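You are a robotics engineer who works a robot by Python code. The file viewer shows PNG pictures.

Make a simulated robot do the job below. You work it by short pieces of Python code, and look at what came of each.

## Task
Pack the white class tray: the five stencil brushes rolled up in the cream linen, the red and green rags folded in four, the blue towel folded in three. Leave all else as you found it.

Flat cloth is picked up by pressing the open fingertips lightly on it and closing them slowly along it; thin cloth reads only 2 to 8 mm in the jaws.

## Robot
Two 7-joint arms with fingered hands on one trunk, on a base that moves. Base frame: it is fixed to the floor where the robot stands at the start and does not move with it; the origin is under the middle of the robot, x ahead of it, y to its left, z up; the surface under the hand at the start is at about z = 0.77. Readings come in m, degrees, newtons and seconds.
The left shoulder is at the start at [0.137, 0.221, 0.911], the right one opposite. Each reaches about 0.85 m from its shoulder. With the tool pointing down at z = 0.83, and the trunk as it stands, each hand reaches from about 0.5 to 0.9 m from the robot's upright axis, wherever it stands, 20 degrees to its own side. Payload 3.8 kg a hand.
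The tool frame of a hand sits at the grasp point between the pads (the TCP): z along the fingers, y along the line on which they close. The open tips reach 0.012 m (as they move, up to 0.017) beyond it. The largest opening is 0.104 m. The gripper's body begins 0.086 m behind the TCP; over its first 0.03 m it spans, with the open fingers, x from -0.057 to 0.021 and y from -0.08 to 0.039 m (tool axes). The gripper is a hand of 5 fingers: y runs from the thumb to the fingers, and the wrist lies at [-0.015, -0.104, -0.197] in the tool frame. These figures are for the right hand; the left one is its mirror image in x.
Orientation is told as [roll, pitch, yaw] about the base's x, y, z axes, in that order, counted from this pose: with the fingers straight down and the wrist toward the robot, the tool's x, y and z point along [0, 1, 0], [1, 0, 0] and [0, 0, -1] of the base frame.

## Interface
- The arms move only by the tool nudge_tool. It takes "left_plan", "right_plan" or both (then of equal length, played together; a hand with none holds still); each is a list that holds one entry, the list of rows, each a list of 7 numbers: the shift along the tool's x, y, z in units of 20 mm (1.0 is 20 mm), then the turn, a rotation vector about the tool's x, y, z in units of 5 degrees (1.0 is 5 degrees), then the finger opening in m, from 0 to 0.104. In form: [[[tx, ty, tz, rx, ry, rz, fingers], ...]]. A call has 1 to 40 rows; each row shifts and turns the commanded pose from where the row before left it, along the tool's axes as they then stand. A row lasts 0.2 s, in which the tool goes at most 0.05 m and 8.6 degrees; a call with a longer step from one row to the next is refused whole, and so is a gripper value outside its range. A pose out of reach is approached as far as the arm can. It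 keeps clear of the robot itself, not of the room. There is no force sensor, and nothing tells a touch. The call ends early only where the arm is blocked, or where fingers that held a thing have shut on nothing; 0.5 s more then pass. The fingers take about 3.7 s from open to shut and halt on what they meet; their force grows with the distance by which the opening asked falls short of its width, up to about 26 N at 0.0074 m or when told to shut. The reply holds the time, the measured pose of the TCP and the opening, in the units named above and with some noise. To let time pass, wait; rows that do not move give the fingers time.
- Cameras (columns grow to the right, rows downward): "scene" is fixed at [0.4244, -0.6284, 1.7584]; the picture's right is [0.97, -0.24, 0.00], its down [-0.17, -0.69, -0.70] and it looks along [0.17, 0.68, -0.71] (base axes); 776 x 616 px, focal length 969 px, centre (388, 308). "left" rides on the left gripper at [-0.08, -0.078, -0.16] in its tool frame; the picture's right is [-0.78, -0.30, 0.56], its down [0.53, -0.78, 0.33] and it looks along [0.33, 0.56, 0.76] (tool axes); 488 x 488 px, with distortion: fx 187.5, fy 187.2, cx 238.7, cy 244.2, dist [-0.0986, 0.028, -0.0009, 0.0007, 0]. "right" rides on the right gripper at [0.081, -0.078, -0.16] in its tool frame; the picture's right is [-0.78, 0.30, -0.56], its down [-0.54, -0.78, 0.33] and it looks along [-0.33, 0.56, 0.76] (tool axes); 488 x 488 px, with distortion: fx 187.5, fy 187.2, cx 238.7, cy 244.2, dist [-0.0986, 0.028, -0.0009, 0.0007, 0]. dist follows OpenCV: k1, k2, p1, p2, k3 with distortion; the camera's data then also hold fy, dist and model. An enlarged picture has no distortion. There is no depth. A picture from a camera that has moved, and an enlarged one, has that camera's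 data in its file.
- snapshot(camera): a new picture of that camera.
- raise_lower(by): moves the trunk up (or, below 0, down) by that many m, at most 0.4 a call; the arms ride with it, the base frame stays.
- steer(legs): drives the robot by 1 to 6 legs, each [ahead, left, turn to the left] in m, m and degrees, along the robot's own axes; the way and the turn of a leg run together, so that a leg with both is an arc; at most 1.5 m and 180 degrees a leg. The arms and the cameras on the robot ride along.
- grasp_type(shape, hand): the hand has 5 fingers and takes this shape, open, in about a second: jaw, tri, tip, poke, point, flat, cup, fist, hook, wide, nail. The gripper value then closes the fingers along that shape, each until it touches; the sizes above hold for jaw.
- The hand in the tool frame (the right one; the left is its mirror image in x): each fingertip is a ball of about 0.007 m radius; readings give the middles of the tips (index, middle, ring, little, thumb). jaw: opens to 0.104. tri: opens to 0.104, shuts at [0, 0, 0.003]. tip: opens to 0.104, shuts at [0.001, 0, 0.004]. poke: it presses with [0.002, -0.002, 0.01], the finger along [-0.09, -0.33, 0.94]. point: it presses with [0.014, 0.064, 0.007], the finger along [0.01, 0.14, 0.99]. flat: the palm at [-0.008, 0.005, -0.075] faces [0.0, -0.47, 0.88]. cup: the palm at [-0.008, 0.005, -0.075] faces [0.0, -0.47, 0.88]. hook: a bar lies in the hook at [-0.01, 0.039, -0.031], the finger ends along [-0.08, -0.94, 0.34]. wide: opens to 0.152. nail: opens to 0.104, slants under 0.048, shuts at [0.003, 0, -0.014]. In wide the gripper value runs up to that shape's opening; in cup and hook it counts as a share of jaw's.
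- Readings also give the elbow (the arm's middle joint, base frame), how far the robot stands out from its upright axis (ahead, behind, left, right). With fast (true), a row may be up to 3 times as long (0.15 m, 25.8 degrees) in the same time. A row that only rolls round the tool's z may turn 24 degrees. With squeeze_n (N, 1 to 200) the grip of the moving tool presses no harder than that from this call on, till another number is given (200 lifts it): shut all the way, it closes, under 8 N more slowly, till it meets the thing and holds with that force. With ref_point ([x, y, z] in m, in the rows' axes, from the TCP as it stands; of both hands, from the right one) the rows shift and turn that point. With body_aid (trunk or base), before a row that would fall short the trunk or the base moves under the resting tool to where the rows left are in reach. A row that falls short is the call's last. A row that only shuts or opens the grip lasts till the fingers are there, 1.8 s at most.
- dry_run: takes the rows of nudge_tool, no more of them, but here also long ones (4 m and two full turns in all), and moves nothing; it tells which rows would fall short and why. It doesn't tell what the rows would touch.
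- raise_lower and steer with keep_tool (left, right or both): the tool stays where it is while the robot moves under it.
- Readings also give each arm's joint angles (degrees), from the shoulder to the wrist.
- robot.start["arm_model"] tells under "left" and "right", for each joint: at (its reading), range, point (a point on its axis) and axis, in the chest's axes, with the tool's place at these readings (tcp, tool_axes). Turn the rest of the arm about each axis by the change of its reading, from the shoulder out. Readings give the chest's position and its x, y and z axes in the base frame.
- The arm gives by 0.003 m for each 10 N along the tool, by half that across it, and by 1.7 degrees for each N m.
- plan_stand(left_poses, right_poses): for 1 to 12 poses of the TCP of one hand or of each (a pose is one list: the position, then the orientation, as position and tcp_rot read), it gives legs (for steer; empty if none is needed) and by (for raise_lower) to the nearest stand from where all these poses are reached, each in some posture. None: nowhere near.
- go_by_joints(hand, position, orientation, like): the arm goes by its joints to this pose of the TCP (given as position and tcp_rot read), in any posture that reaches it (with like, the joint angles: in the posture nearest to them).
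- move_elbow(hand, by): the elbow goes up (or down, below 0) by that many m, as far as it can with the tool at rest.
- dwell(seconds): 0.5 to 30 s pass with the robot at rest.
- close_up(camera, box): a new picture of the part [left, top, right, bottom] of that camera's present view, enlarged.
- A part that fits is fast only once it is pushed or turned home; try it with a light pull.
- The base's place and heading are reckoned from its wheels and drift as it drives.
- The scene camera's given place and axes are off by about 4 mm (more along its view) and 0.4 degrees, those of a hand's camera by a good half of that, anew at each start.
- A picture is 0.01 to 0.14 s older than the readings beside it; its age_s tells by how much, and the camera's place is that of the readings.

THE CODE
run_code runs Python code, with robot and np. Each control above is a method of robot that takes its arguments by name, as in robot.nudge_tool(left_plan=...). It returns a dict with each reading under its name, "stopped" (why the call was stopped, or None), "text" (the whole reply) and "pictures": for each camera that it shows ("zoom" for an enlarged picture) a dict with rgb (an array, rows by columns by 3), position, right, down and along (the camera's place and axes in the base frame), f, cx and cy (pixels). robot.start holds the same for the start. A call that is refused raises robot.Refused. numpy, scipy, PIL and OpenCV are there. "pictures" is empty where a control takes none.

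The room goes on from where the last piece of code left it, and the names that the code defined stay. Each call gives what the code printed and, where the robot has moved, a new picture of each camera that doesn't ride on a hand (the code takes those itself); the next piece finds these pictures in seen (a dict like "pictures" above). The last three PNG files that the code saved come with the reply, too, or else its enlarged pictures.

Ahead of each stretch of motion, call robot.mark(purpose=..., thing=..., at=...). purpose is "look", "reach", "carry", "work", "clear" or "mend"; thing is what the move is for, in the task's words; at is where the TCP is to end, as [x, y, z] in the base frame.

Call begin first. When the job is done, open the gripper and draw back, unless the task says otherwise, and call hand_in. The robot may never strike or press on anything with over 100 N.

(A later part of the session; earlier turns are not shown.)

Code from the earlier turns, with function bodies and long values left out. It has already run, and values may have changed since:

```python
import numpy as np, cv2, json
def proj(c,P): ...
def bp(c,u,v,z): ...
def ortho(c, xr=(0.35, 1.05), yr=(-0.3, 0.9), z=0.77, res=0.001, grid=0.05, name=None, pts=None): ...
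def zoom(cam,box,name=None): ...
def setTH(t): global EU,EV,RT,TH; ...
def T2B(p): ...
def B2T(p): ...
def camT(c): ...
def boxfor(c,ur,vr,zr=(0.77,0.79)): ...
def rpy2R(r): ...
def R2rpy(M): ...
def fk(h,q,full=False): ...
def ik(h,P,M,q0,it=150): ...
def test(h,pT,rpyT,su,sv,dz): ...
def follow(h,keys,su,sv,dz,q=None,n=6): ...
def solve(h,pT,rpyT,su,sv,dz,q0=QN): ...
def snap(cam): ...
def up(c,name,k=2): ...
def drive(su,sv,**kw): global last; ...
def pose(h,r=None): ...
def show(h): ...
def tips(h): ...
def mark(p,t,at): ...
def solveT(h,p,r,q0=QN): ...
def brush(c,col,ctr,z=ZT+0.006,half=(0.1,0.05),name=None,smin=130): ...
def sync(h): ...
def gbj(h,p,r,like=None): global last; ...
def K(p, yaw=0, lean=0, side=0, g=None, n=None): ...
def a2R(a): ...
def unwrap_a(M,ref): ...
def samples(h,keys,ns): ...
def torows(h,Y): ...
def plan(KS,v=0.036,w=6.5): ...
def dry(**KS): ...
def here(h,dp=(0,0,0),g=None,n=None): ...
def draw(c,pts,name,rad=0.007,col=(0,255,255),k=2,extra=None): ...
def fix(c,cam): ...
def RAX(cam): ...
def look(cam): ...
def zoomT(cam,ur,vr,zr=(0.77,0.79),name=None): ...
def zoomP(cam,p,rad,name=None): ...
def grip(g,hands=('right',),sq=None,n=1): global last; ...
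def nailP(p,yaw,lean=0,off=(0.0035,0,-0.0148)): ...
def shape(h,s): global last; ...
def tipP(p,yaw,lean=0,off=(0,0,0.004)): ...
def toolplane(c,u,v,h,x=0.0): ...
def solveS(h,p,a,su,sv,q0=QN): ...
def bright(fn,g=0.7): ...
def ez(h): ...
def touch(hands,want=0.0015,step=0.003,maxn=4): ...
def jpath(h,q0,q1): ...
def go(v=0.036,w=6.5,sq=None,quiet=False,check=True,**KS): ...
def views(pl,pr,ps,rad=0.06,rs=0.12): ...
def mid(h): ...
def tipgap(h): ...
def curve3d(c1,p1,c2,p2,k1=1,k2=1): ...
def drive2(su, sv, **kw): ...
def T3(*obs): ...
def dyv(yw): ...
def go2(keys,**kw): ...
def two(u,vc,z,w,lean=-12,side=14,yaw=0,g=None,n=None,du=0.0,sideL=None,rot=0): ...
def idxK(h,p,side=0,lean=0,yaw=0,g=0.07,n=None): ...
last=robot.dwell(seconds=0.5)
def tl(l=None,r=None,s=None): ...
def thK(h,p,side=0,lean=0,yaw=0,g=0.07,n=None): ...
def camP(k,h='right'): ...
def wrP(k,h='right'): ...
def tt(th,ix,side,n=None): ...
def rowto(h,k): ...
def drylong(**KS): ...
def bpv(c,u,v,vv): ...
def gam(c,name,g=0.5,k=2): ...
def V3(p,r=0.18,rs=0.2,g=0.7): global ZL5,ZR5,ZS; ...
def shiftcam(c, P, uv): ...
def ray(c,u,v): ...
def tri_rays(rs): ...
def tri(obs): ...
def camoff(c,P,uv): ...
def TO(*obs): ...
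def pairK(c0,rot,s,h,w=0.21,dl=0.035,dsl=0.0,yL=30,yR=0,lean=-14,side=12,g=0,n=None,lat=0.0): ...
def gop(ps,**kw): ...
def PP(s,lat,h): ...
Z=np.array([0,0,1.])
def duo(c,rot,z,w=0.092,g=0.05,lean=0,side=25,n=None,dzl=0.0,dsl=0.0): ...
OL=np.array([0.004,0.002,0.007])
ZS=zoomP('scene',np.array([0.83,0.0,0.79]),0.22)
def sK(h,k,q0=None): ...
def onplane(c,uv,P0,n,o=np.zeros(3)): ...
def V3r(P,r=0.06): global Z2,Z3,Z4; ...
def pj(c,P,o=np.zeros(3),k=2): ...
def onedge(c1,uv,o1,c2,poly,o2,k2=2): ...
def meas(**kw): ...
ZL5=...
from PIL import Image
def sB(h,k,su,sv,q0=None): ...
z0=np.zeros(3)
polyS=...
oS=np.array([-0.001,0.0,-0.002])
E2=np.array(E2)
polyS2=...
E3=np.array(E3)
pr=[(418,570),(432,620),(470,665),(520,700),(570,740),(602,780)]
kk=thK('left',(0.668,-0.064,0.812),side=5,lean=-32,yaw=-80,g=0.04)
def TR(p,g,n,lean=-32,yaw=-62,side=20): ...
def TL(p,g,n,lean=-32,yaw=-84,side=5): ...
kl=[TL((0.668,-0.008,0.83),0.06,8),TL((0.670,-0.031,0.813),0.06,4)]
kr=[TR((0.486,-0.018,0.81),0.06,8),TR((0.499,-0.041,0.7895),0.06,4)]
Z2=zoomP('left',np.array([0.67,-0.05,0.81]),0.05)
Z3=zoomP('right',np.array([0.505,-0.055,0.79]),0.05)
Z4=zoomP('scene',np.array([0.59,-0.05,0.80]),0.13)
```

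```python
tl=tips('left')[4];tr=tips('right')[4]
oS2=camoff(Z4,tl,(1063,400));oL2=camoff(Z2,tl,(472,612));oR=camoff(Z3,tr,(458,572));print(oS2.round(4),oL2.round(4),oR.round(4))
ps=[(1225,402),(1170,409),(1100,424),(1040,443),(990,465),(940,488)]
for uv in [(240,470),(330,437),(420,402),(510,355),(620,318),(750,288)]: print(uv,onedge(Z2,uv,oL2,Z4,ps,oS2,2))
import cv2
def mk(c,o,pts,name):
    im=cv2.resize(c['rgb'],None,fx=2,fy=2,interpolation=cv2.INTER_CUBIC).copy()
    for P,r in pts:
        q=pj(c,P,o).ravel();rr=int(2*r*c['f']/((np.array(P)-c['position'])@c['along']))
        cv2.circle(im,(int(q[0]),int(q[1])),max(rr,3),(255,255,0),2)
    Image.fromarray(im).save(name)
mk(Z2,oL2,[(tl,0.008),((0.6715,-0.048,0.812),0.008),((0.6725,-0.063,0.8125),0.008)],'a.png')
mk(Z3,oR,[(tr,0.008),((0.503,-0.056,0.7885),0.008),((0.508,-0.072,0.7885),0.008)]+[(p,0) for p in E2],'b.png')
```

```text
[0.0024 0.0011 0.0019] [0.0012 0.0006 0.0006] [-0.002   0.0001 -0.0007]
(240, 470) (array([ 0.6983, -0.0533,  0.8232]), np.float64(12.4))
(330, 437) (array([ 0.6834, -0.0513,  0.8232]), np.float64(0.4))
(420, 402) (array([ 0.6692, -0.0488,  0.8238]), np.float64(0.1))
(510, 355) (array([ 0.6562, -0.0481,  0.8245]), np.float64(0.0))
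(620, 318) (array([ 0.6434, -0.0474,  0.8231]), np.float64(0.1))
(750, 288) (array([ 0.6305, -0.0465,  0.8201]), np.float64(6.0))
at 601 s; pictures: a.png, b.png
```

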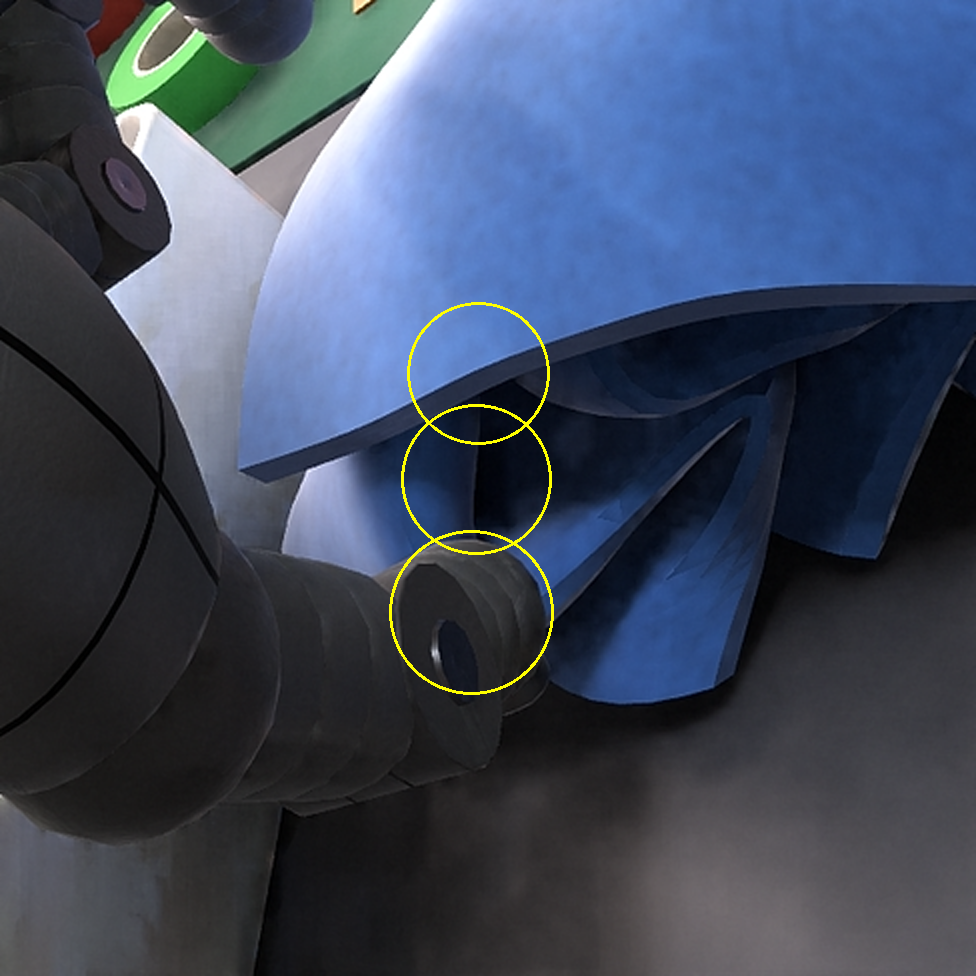

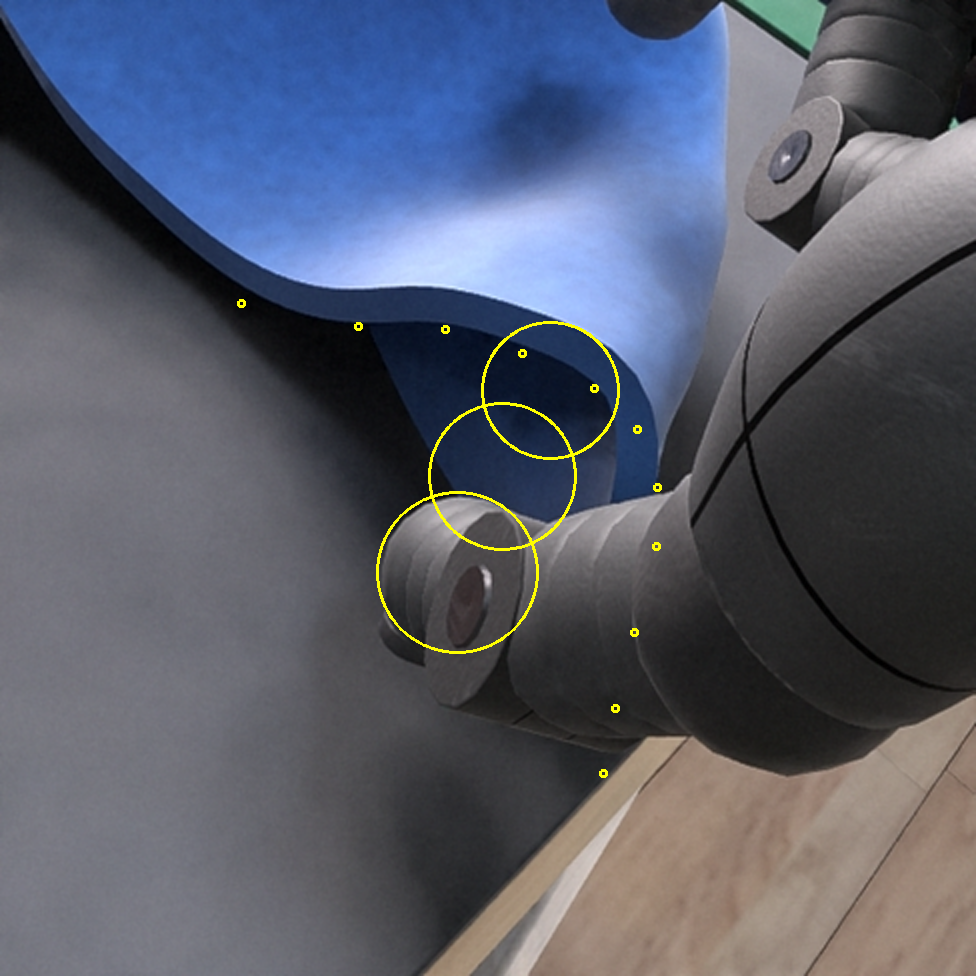

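```python
kl=[TL((0.671,-0.046,0.8108),0.055,3),TL((0.6722,-0.0625,0.8112),0.045,3),TL((0.6722,-0.063,0.819),0.026,4),TL((0.672,-0.061,0.826),0.0,5),TL((0.672,-0.061,0.826),0.0,2)]
kr=[TR((0.503,-0.057,0.789),0.055,3),TR((0.5075,-0.0735,0.7895),0.045,3),TR((0.507,-0.0735,0.798),0.026,4),TR((0.506,-0.0715,0.806),0.0,5),TR((0.506,-0.0715,0.806),0.0,2)]
mark('reach','blue towel (two corners)',kr[-1]['p'])
go(left=kl,right=kr,sq=16)
print(tips('left')[[0,4]].round(4),tips('right')[[0,4]].round(4))
Z2=zoomP('left',np.array([0.66,-0.06,0.815]),0.06);gam(Z2,'a.png',0.7,2)
Z3=zoomP('right',np.array([0.515,-0.065,0.80]),0.06);gam(Z3,'b.png',0.7,2)
Z4=zoomP('scene',np.array([0.59,-0.05,0.80]),0.13);gam(Z4,'c.png',0.7,1)
```

```text
left [ 0.6719 -0.0655  0.8329] [  5.  -32.1 -83.8] gap 0.0102 q [80.3, 1.5, -69.9, 33.5, 131.3, -49.0, -86.1] elbow [0.36 0.27 1.  ] t 605.7
   err mm [-0.3  0.3  0.4] rows 17
right [ 0.507  -0.0758  0.8134] [ 19.8 -32.2 -61.8] gap 0.0 q [110.5, 14.1, -131.9, 114.9, 44.5, -113.7, 169.0] elbow [ 0.36 -0.2   1.12] t 605.7
   err mm [-0.4  0.5  1. ] rows 17
[[ 0.6689 -0.0748  0.8341]
 [ 0.6736 -0.0587  0.8265]] [[ 0.5136 -0.0812  0.8128]
 [ 0.5055 -0.0698  0.8053]]
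at 607 s; pictures: scene, a.png, b.png, c.png
```

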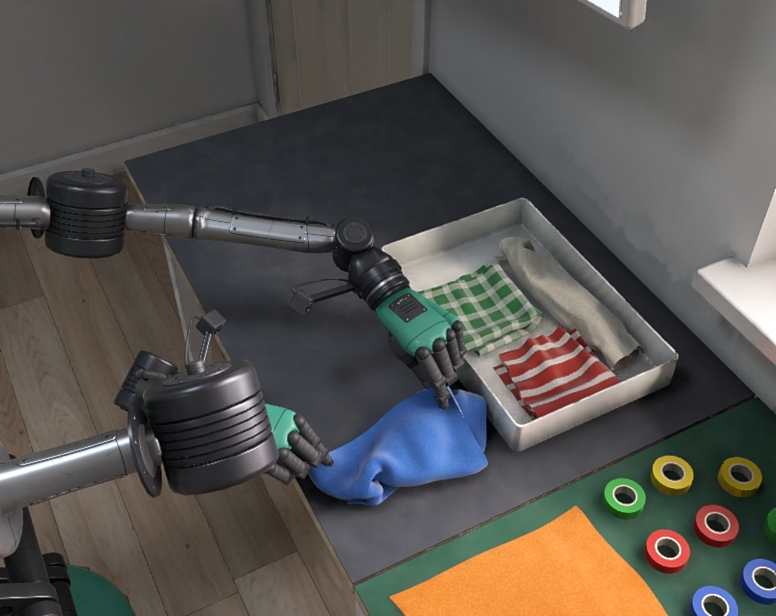

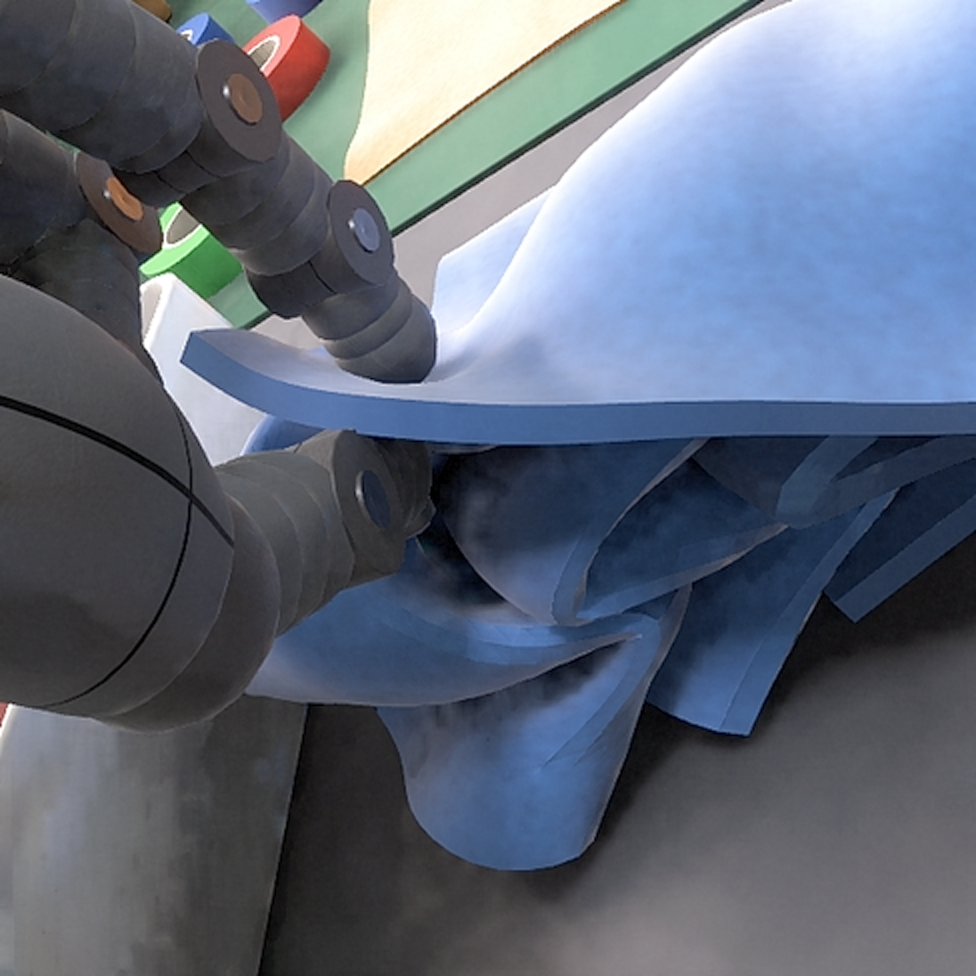

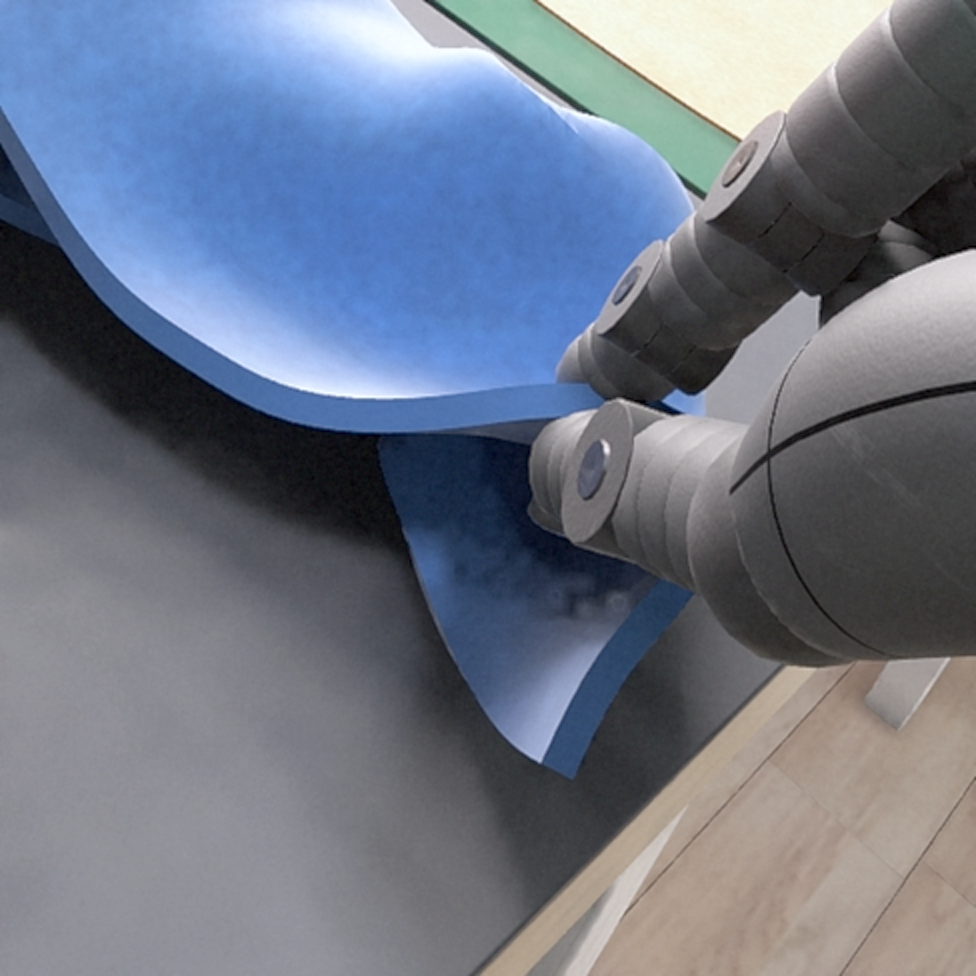

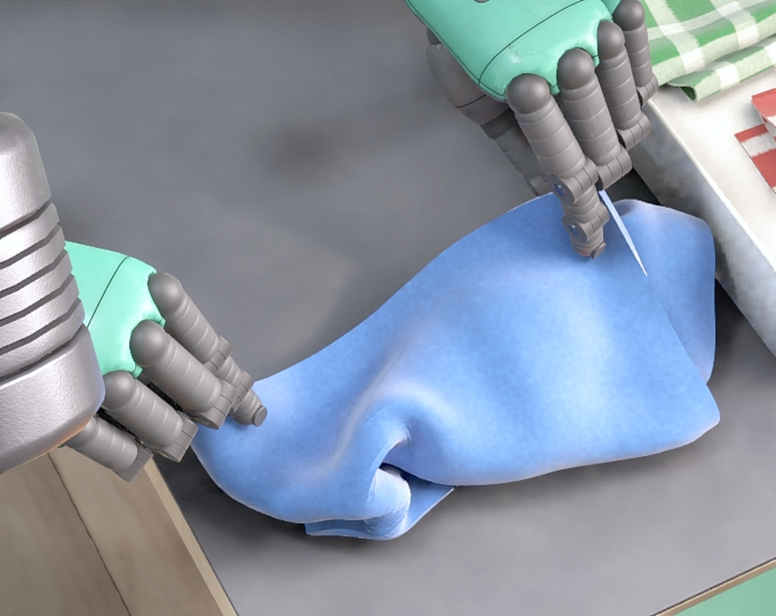

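```python
print(last['text'][:1200])
Z2=zoomP('right',tips('left')[4],0.04);gam(Z2,'a.png',0.6,2)
Z3=zoomP('right',pose('right')[0],0.03);gam(Z3,'b.png',0.6,2)
Z4=zoomP('left',pose('right')[0],0.04);gam(Z4,'c.png',0.6,2)
```

```text
time_s: 605.7
left_position: [0.6689, 0.0914, 0.8329]
left_tcp_rot: [5.0, -32.1, -70.4]
left_finger_gap: 0.0102
left_shape: tip
left_fingertips: [[-0.0043, 0.0082, 0.0034], [0.0081, -0.002, -0.0595], [0.0249, -0.0038, -0.0655], [0.0368, -0.005, -0.07], [0.0022, -0.009, 0.0021]]
left_joint angles: [80.3, 1.5, -69.9, 33.5, 131.3, -49.0, -86.1]
left_elbow: [0.285, 0.3441, 1.0009]
right_position: [0.5108, 0.0433, 0.8134]
right_tcp_rot: [19.8, -32.2, -48.4]
right_finger_gap: 0.0
right_shape: tip
right_fingertips: [[0.0015, 0.0063, 0.0055], [-0.0087, -0.0045, -0.048], [-0.0246, -0.0067, -0.0566], [-0.0361, -0.0076, -0.0622], [0.0002, -0.0094, 0.004]]
right_joint angles: [110.5, 14.1, -131.9, 114.9, 44.5, -113.7, 169.0]
right_elbow: [0.4, -0.1141, 1.1229]
left joints allow a turn about the tool's z of: [0.0, -30.0]
right joints allow a turn about the tool's z of: [0.0, -140.0]
trunk travel left (down, up): [-0.181, 0.276]
robot x, y, heading: [-0.0048, 0.0724, 12.9]
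stands out: [0.71, 0.39, 0.32, 0.34]
chest position: [0.0215, 0.0787, 1.1049]
chest axes: [[0.9559, 0.2159, -0.199], [-0.2203, 0.9754, 0.0], [0.1941, 0.0438, 0.98]]
at 607 s; pictures: a.png, b.png, c.png
```

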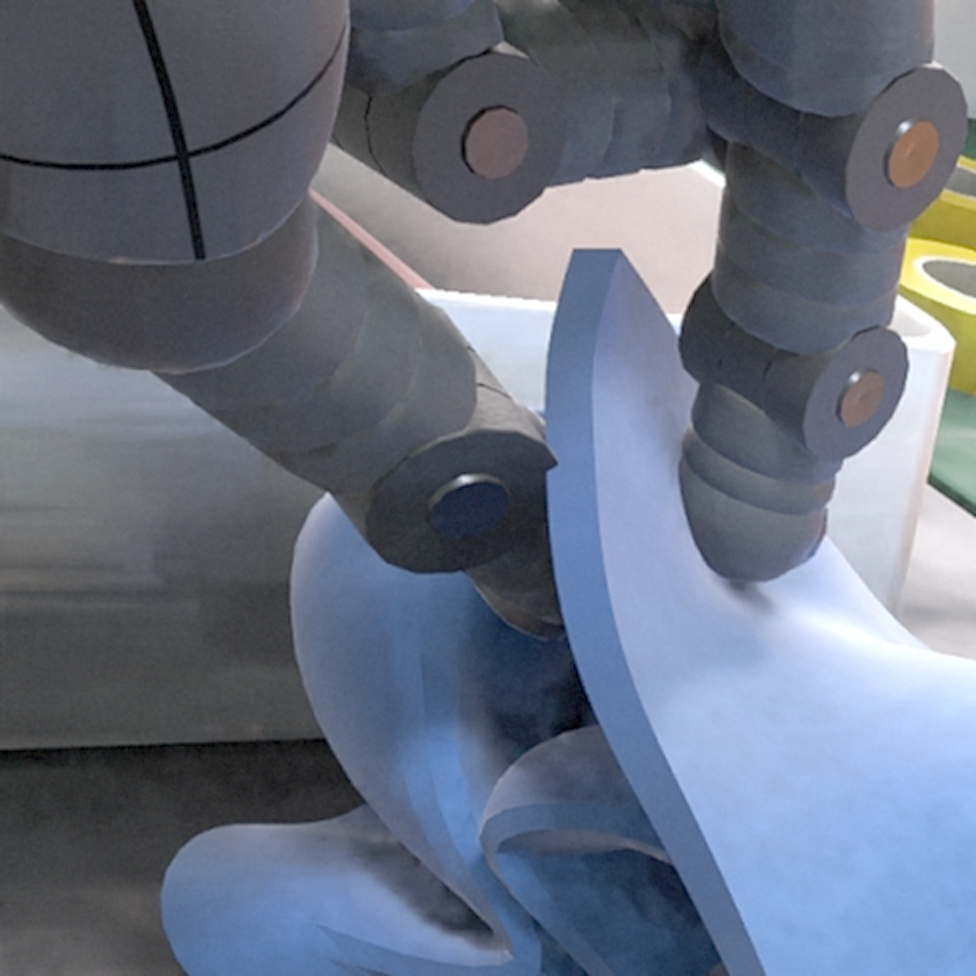

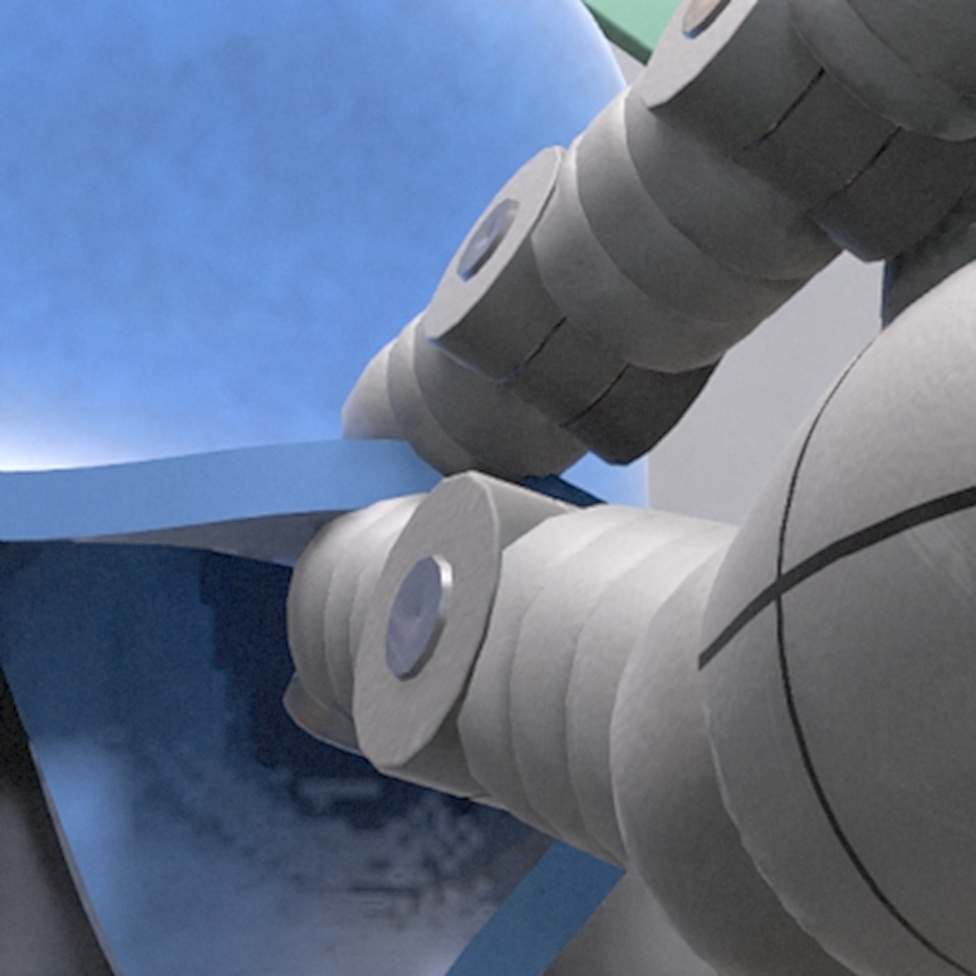

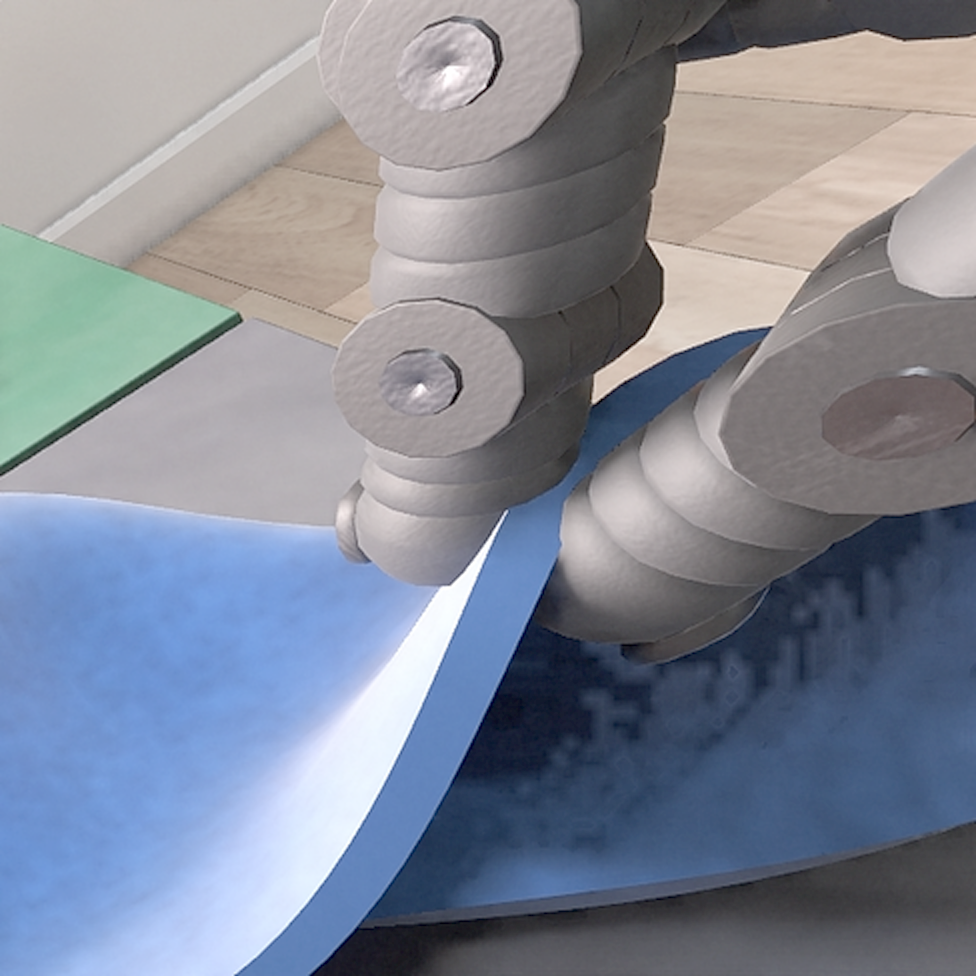

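```python
kr=[TR((0.505,-0.069,0.797),0.016,3),TR((0.505,-0.068,0.787),0.034,3),TR((0.5105,-0.079,0.786),0.045,3)]
mark('mend','blue towel (deeper pinch at the front corner)',kr[-1]['p'])
go(right=kr,sq=16)
print(tips('right')[[0,4]].round(4))
Z3=zoomP('right',np.array([0.51,-0.07,0.795]),0.045);gam(Z3,'b.png',0.6,2)
Z2=zoomP('left',np.array([0.51,-0.07,0.80]),0.05);gam(Z2,'a.png',0.6,2)
```

```text
right [ 0.52   -0.1002  0.8049] [ 19.8 -32.1 -61.7] gap 0.0432 q [110.9, 17.4, -134.4, 114.3, 41.2, -110.4, 167.9] elbow [ 0.36 -0.22  1.12] t 609.3
   err mm [-0.8  0.4  0.6] rows 9
[[ 0.5339 -0.1238  0.8177]
 [ 0.5097 -0.0784  0.7868]]
at 609 s; pictures: scene, b.png, a.png
```

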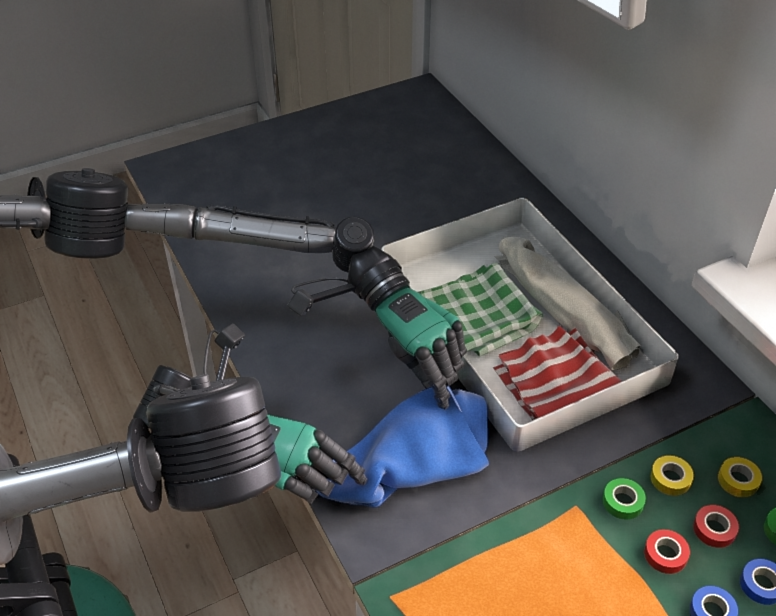

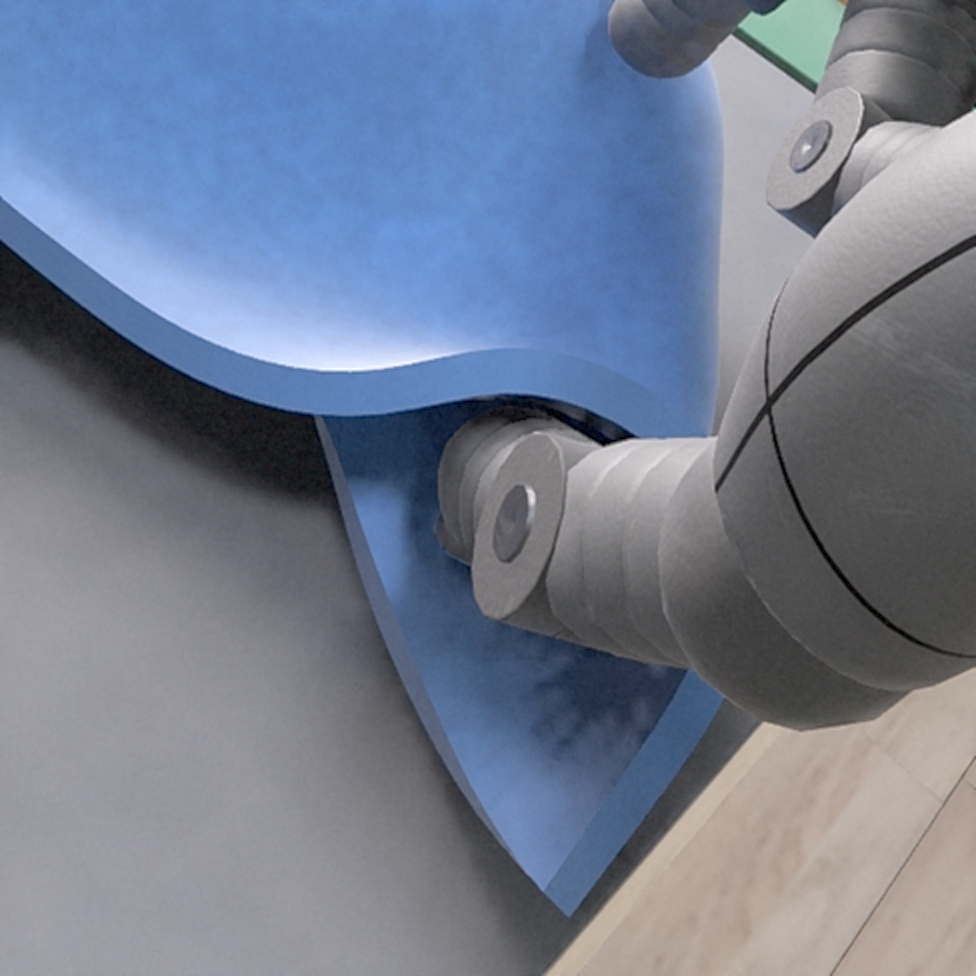

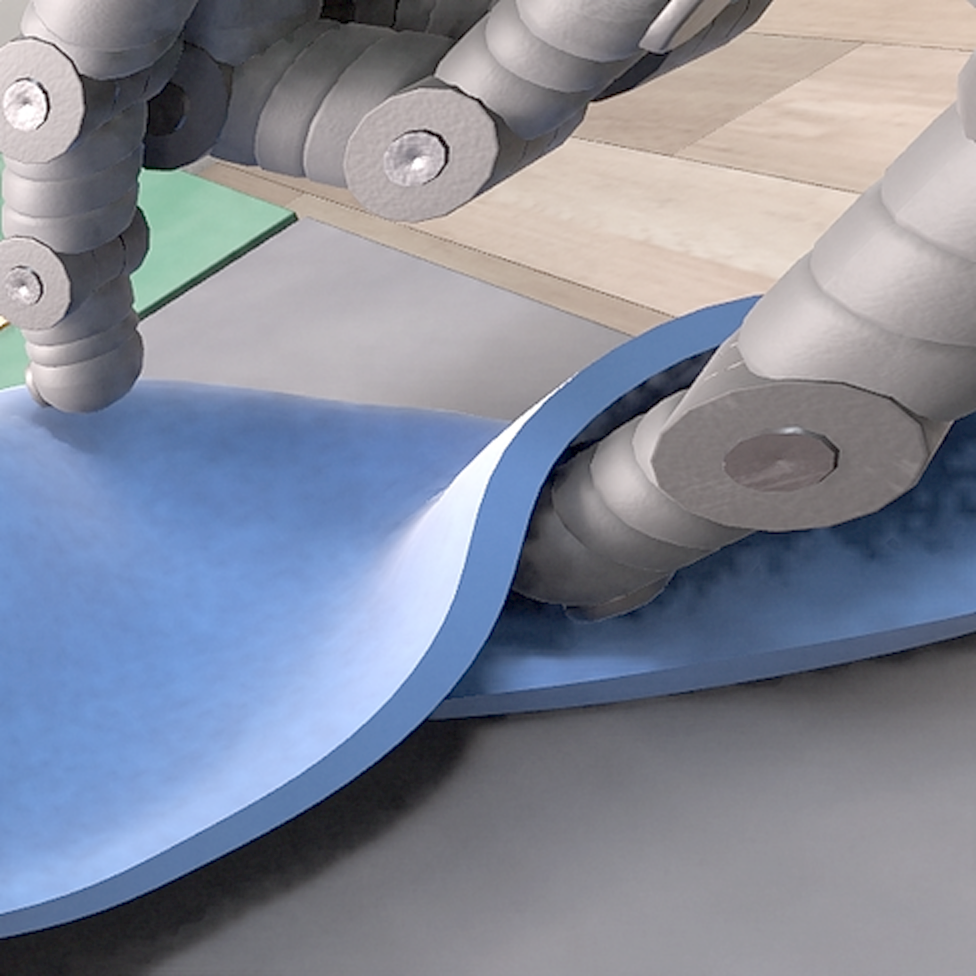

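```python
print('Q',onplane(Z3,(560,905),np.array([0,0,0.773]),Z,oR).round(4))
kr=[TR((0.507,-0.0815,0.7865),0.034,3),TR((0.506,-0.082,0.7875),0.014,4),TR((0.505,-0.080,0.793),0.0,3),TR((0.504,-0.077,0.800),0.0,3)]
mark('mend','blue towel (deeper pinch at the front corner)',kr[-1]['p'])
go(right=kr,sq=16)
print(tips('right')[[0,4]].round(4),last['right_fingertips'])
Z3=zoomP('right',np.array([0.51,-0.07,0.80]),0.045);gam(Z3,'b.png',0.6,2)
Z2=zoomP('left',np.array([0.51,-0.07,0.80]),0.05);gam(Z2,'a.png',0.6,2)
```

```text
Q [ 0.4798 -0.0574  0.773 ]
right [ 0.5042 -0.0815  0.8072] [ 19.8 -32.2 -61.8] gap 0.0102 q [109.1, 15.3, -131.9, 115.1, 42.6, -114.2, 168.9] elbow [ 0.36 -0.21  1.12] t 612.3
   err mm [-1.2  0.3  0.8] rows 13
[[ 0.5127 -0.0846  0.8109]
 [ 0.5041 -0.0749  0.8021]] [[0.0055, 0.0077, 0.0025], [-0.0066, -0.0033, -0.0588], [-0.0245, -0.005, -0.0654], [-0.0366, -0.0057, -0.0691], [0.0025, -0.0077, 0.0021]]
at 615 s; pictures: scene, b.png, a.png
```

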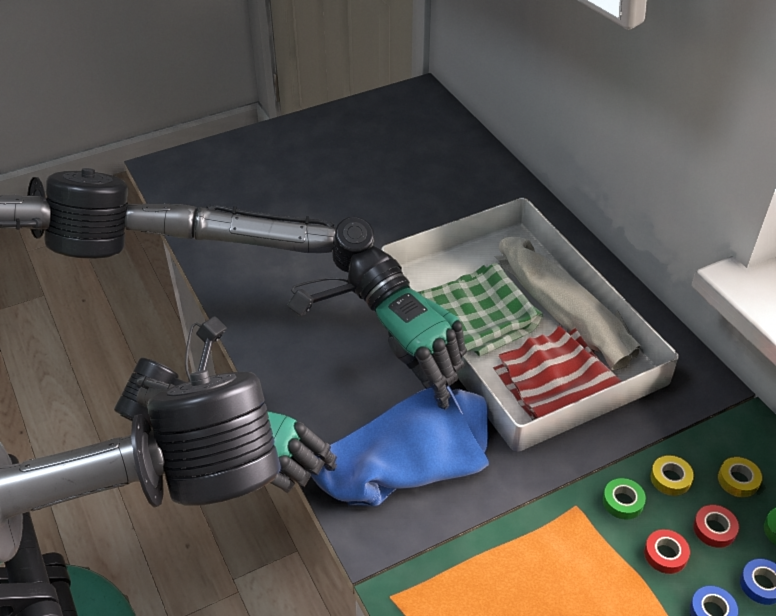

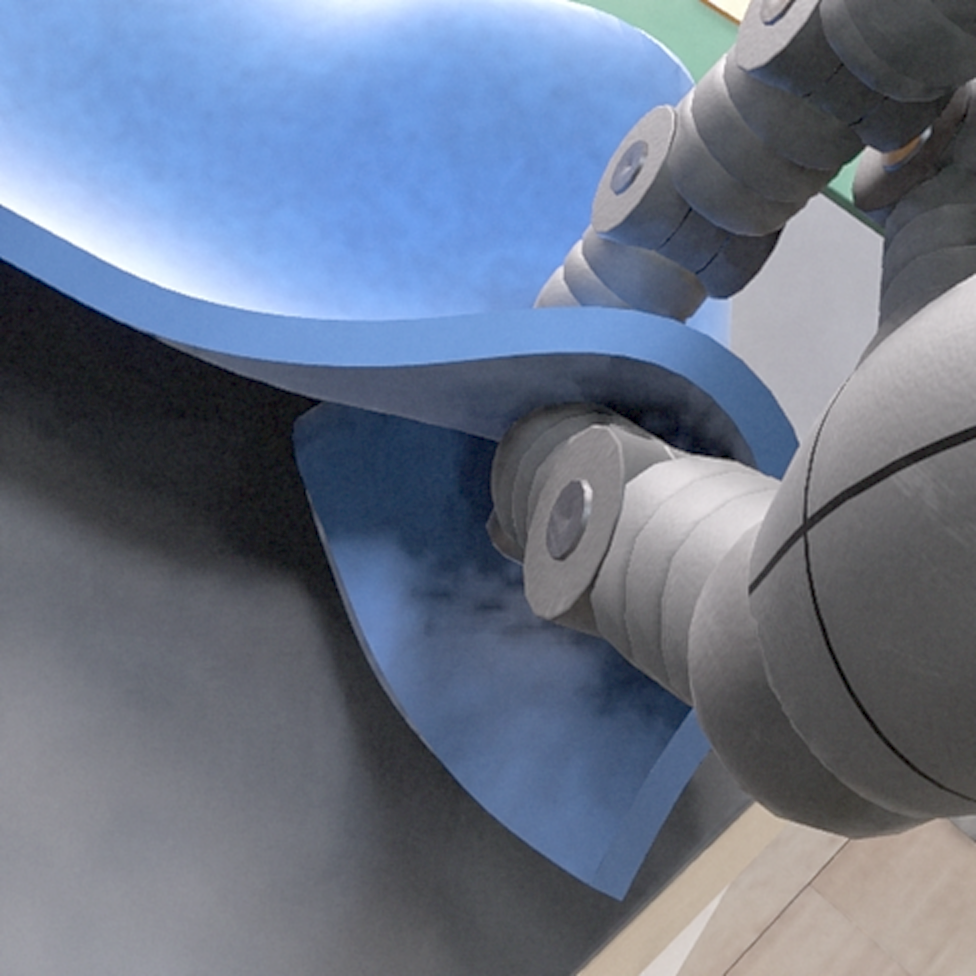

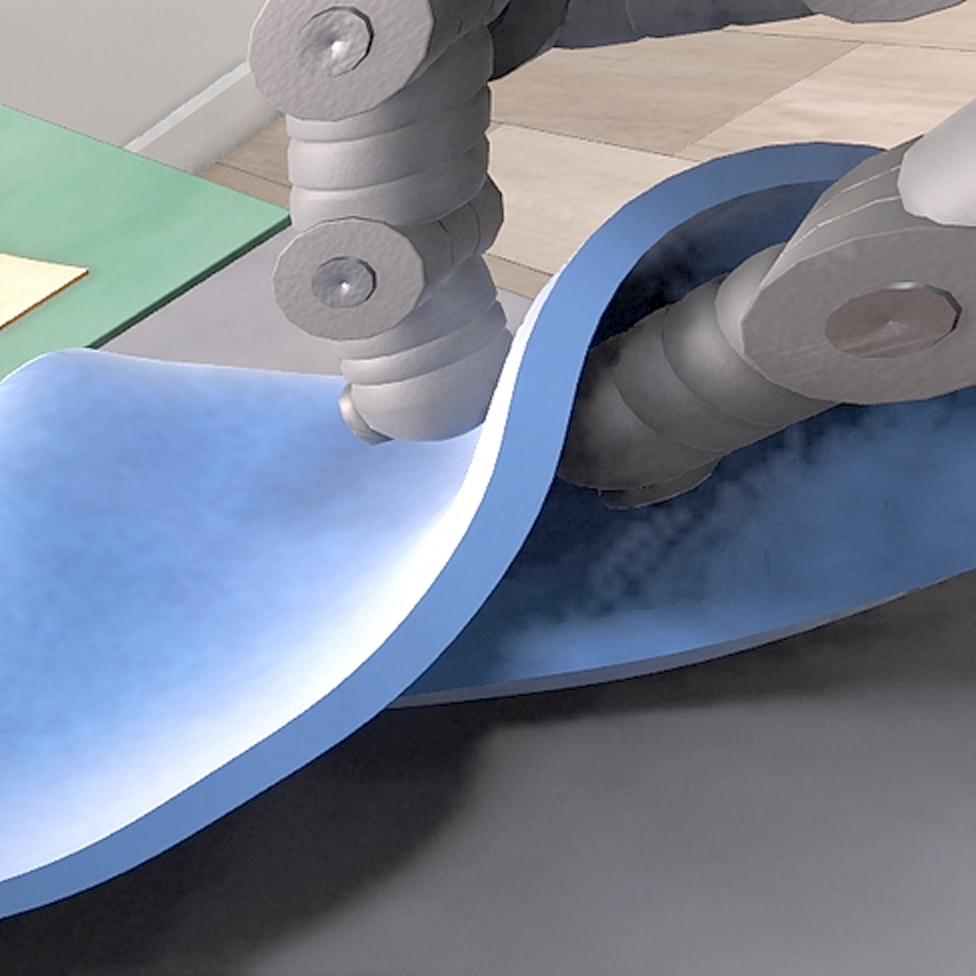

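```python
pl,Ml=pose('left');pr_,Mr=pose('right');ed3=(pl-OL-pr_);print('spacing',np.linalg.norm(ed3),ed3)
eh=np.array([ed3[0],ed3[1],0]);eh/=np.linalg.norm(eh)
def eang(M,e): t=M.T@e;return np.degrees(np.arctan2(t[2],t[0])).round(1),np.degrees(np.arcsin(t[1])).round(1)
print('grip: left',eang(Ml,eh),'right',eang(Mr,eh))
for dy,ln,sd in [(0,-15,20),(0,-15,30),(10,-15,25),(20,-20,20),(0,-15,0),(0,-15,-5)]:
    print(dy,ln,sd,eang(a2R([sd,ln,dy]),np.array([0,1.,0])))
WT=0.168
def twK(c,z,hd,n=None,lean=-15,dyR=8,sR=25,dyL=0,sL=0,g=0.0,w=None,dz=0.0,ds=0.0):
    w=WT if w is None else w
    f=np.array([np.cos(np.radians(hd)),np.sin(np.radians(hd)),0]);l=np.array([-f[1],f[0],0]);cc=np.array([c[0],c[1],z])
    return (K(cc+l*w/2+OL+np.array([0,0,dz])+ds*f,yaw=hd+dyL,lean=lean,side=sL,g=g,n=n),K(cc-l*w/2,yaw=hd+dyR,lean=lean,side=sR,g=g,n=n))
ps=[twK((0.587,-0.07),0.87,-83,lean=-30,dyR=24,sR=20,sL=5,n=5),twK((0.59,-0.06),0.98,-74,lean=-22,dyR=22,sR=22,sL=3,n=6),twK((0.60,-0.04),1.10,-60,lean=-18,dyR=18,sR=24,n=6),twK((0.60,-0.02),1.2,-45,lean=-18,dyR=12,sR=25,n=6),twK((0.60,0.02),1.24,0,lean=-18,n=6)]
drylong(left=[p[0] for p in ps],right=[p[1] for p in ps])
```

```text
spacing 0.1653975230994438 [0.16372776 0.01400432 0.0188    ]
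grip: left (np.float64(5.7), np.float64(1.1)) right (np.float64(32.8), np.float64(19.6))
0 -15 20 (np.float64(20.0), np.float64(0.0))
0 -15 30 (np.float64(30.0), np.float64(0.0))
10 -15 25 (np.float64(27.6), np.float64(9.7))
20 -20 20 (np.float64(27.1), np.float64(18.7))
0 -15 0 (np.float64(0.0), np.float64(0.0))
0 -15 -5 (np.float64(-5.0), np.float64(0.0))
every row is in reach
at 618 s; pictures: scene
```

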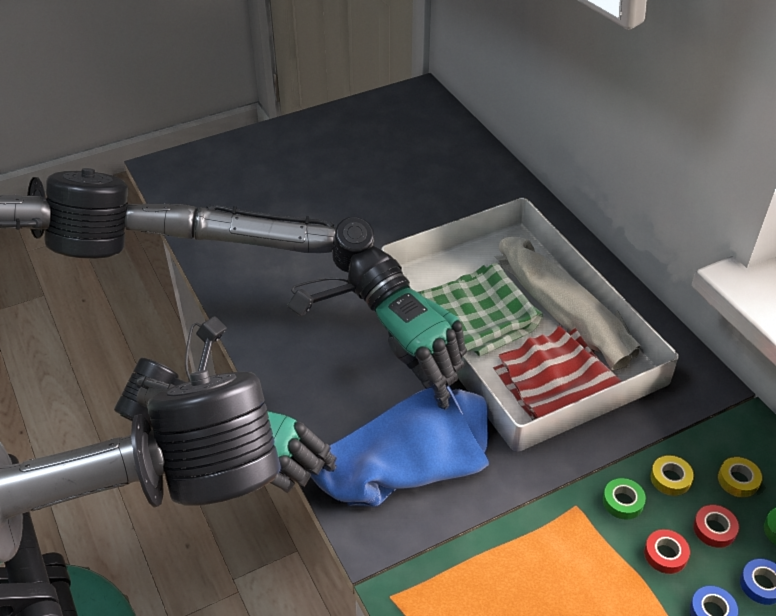

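```python
WT=0.166
ps=[twK((0.590,-0.072),0.865,-83,lean=-30,dyR=24,sR=20,sL=5,n=4,dz=0.008),twK((0.598,-0.065),0.98,-76,lean=-22,dyR=22,sR=23,sL=4,n=6),twK((0.605,-0.05),1.10,-64,lean=-18,dyR=16,sR=26,sL=2,n=7)]
mark('carry','blue towel',ps[-1][1]['p'])
gop(ps,sq=16)
def VT(P,r=0.2,rs=0.25,g=0.7):
    global Z2,Z3,Z4
    try: Z2=zoomP('left',P,r);gam(Z2,'a.png',g,2)
    except Exception as e: Z2=look('left');gam(Z2,'a.png',g,2)
    try: Z3=zoomP('right',P,r);gam(Z3,'b.png',g,2)
    except Exception as e: Z3=look('right');gam(Z3,'b.png',g,2)
    Z4=zoomP('scene',P,rs);gam(Z4,'c.png',g,2)
VT(np.array([0.6,-0.06,0.92]))
```

```text
left [ 0.6828 -0.0123  1.1072] [  1.9 -18.2 -64.1] gap 0.0044 q [117.8, 12.0, -88.8, 50.7, 122.0, -52.6, -28.9] elbow [0.36 0.32 1.18] t 622.2
   err mm [-0.8 -0.7  0.2] rows 17
right [ 0.5289 -0.0857  1.101 ] [ 25.8 -18.  -48.2] gap 0.0102 q [145.6, 47.1, -108.3, 127.7, 63.0, -94.8, 126.9] elbow [ 0.24 -0.35  1.24] t 622.2
   err mm [-1.5  0.6  1. ] rows 17
at 623 s; pictures: scene, a.png, b.png, c.png
```

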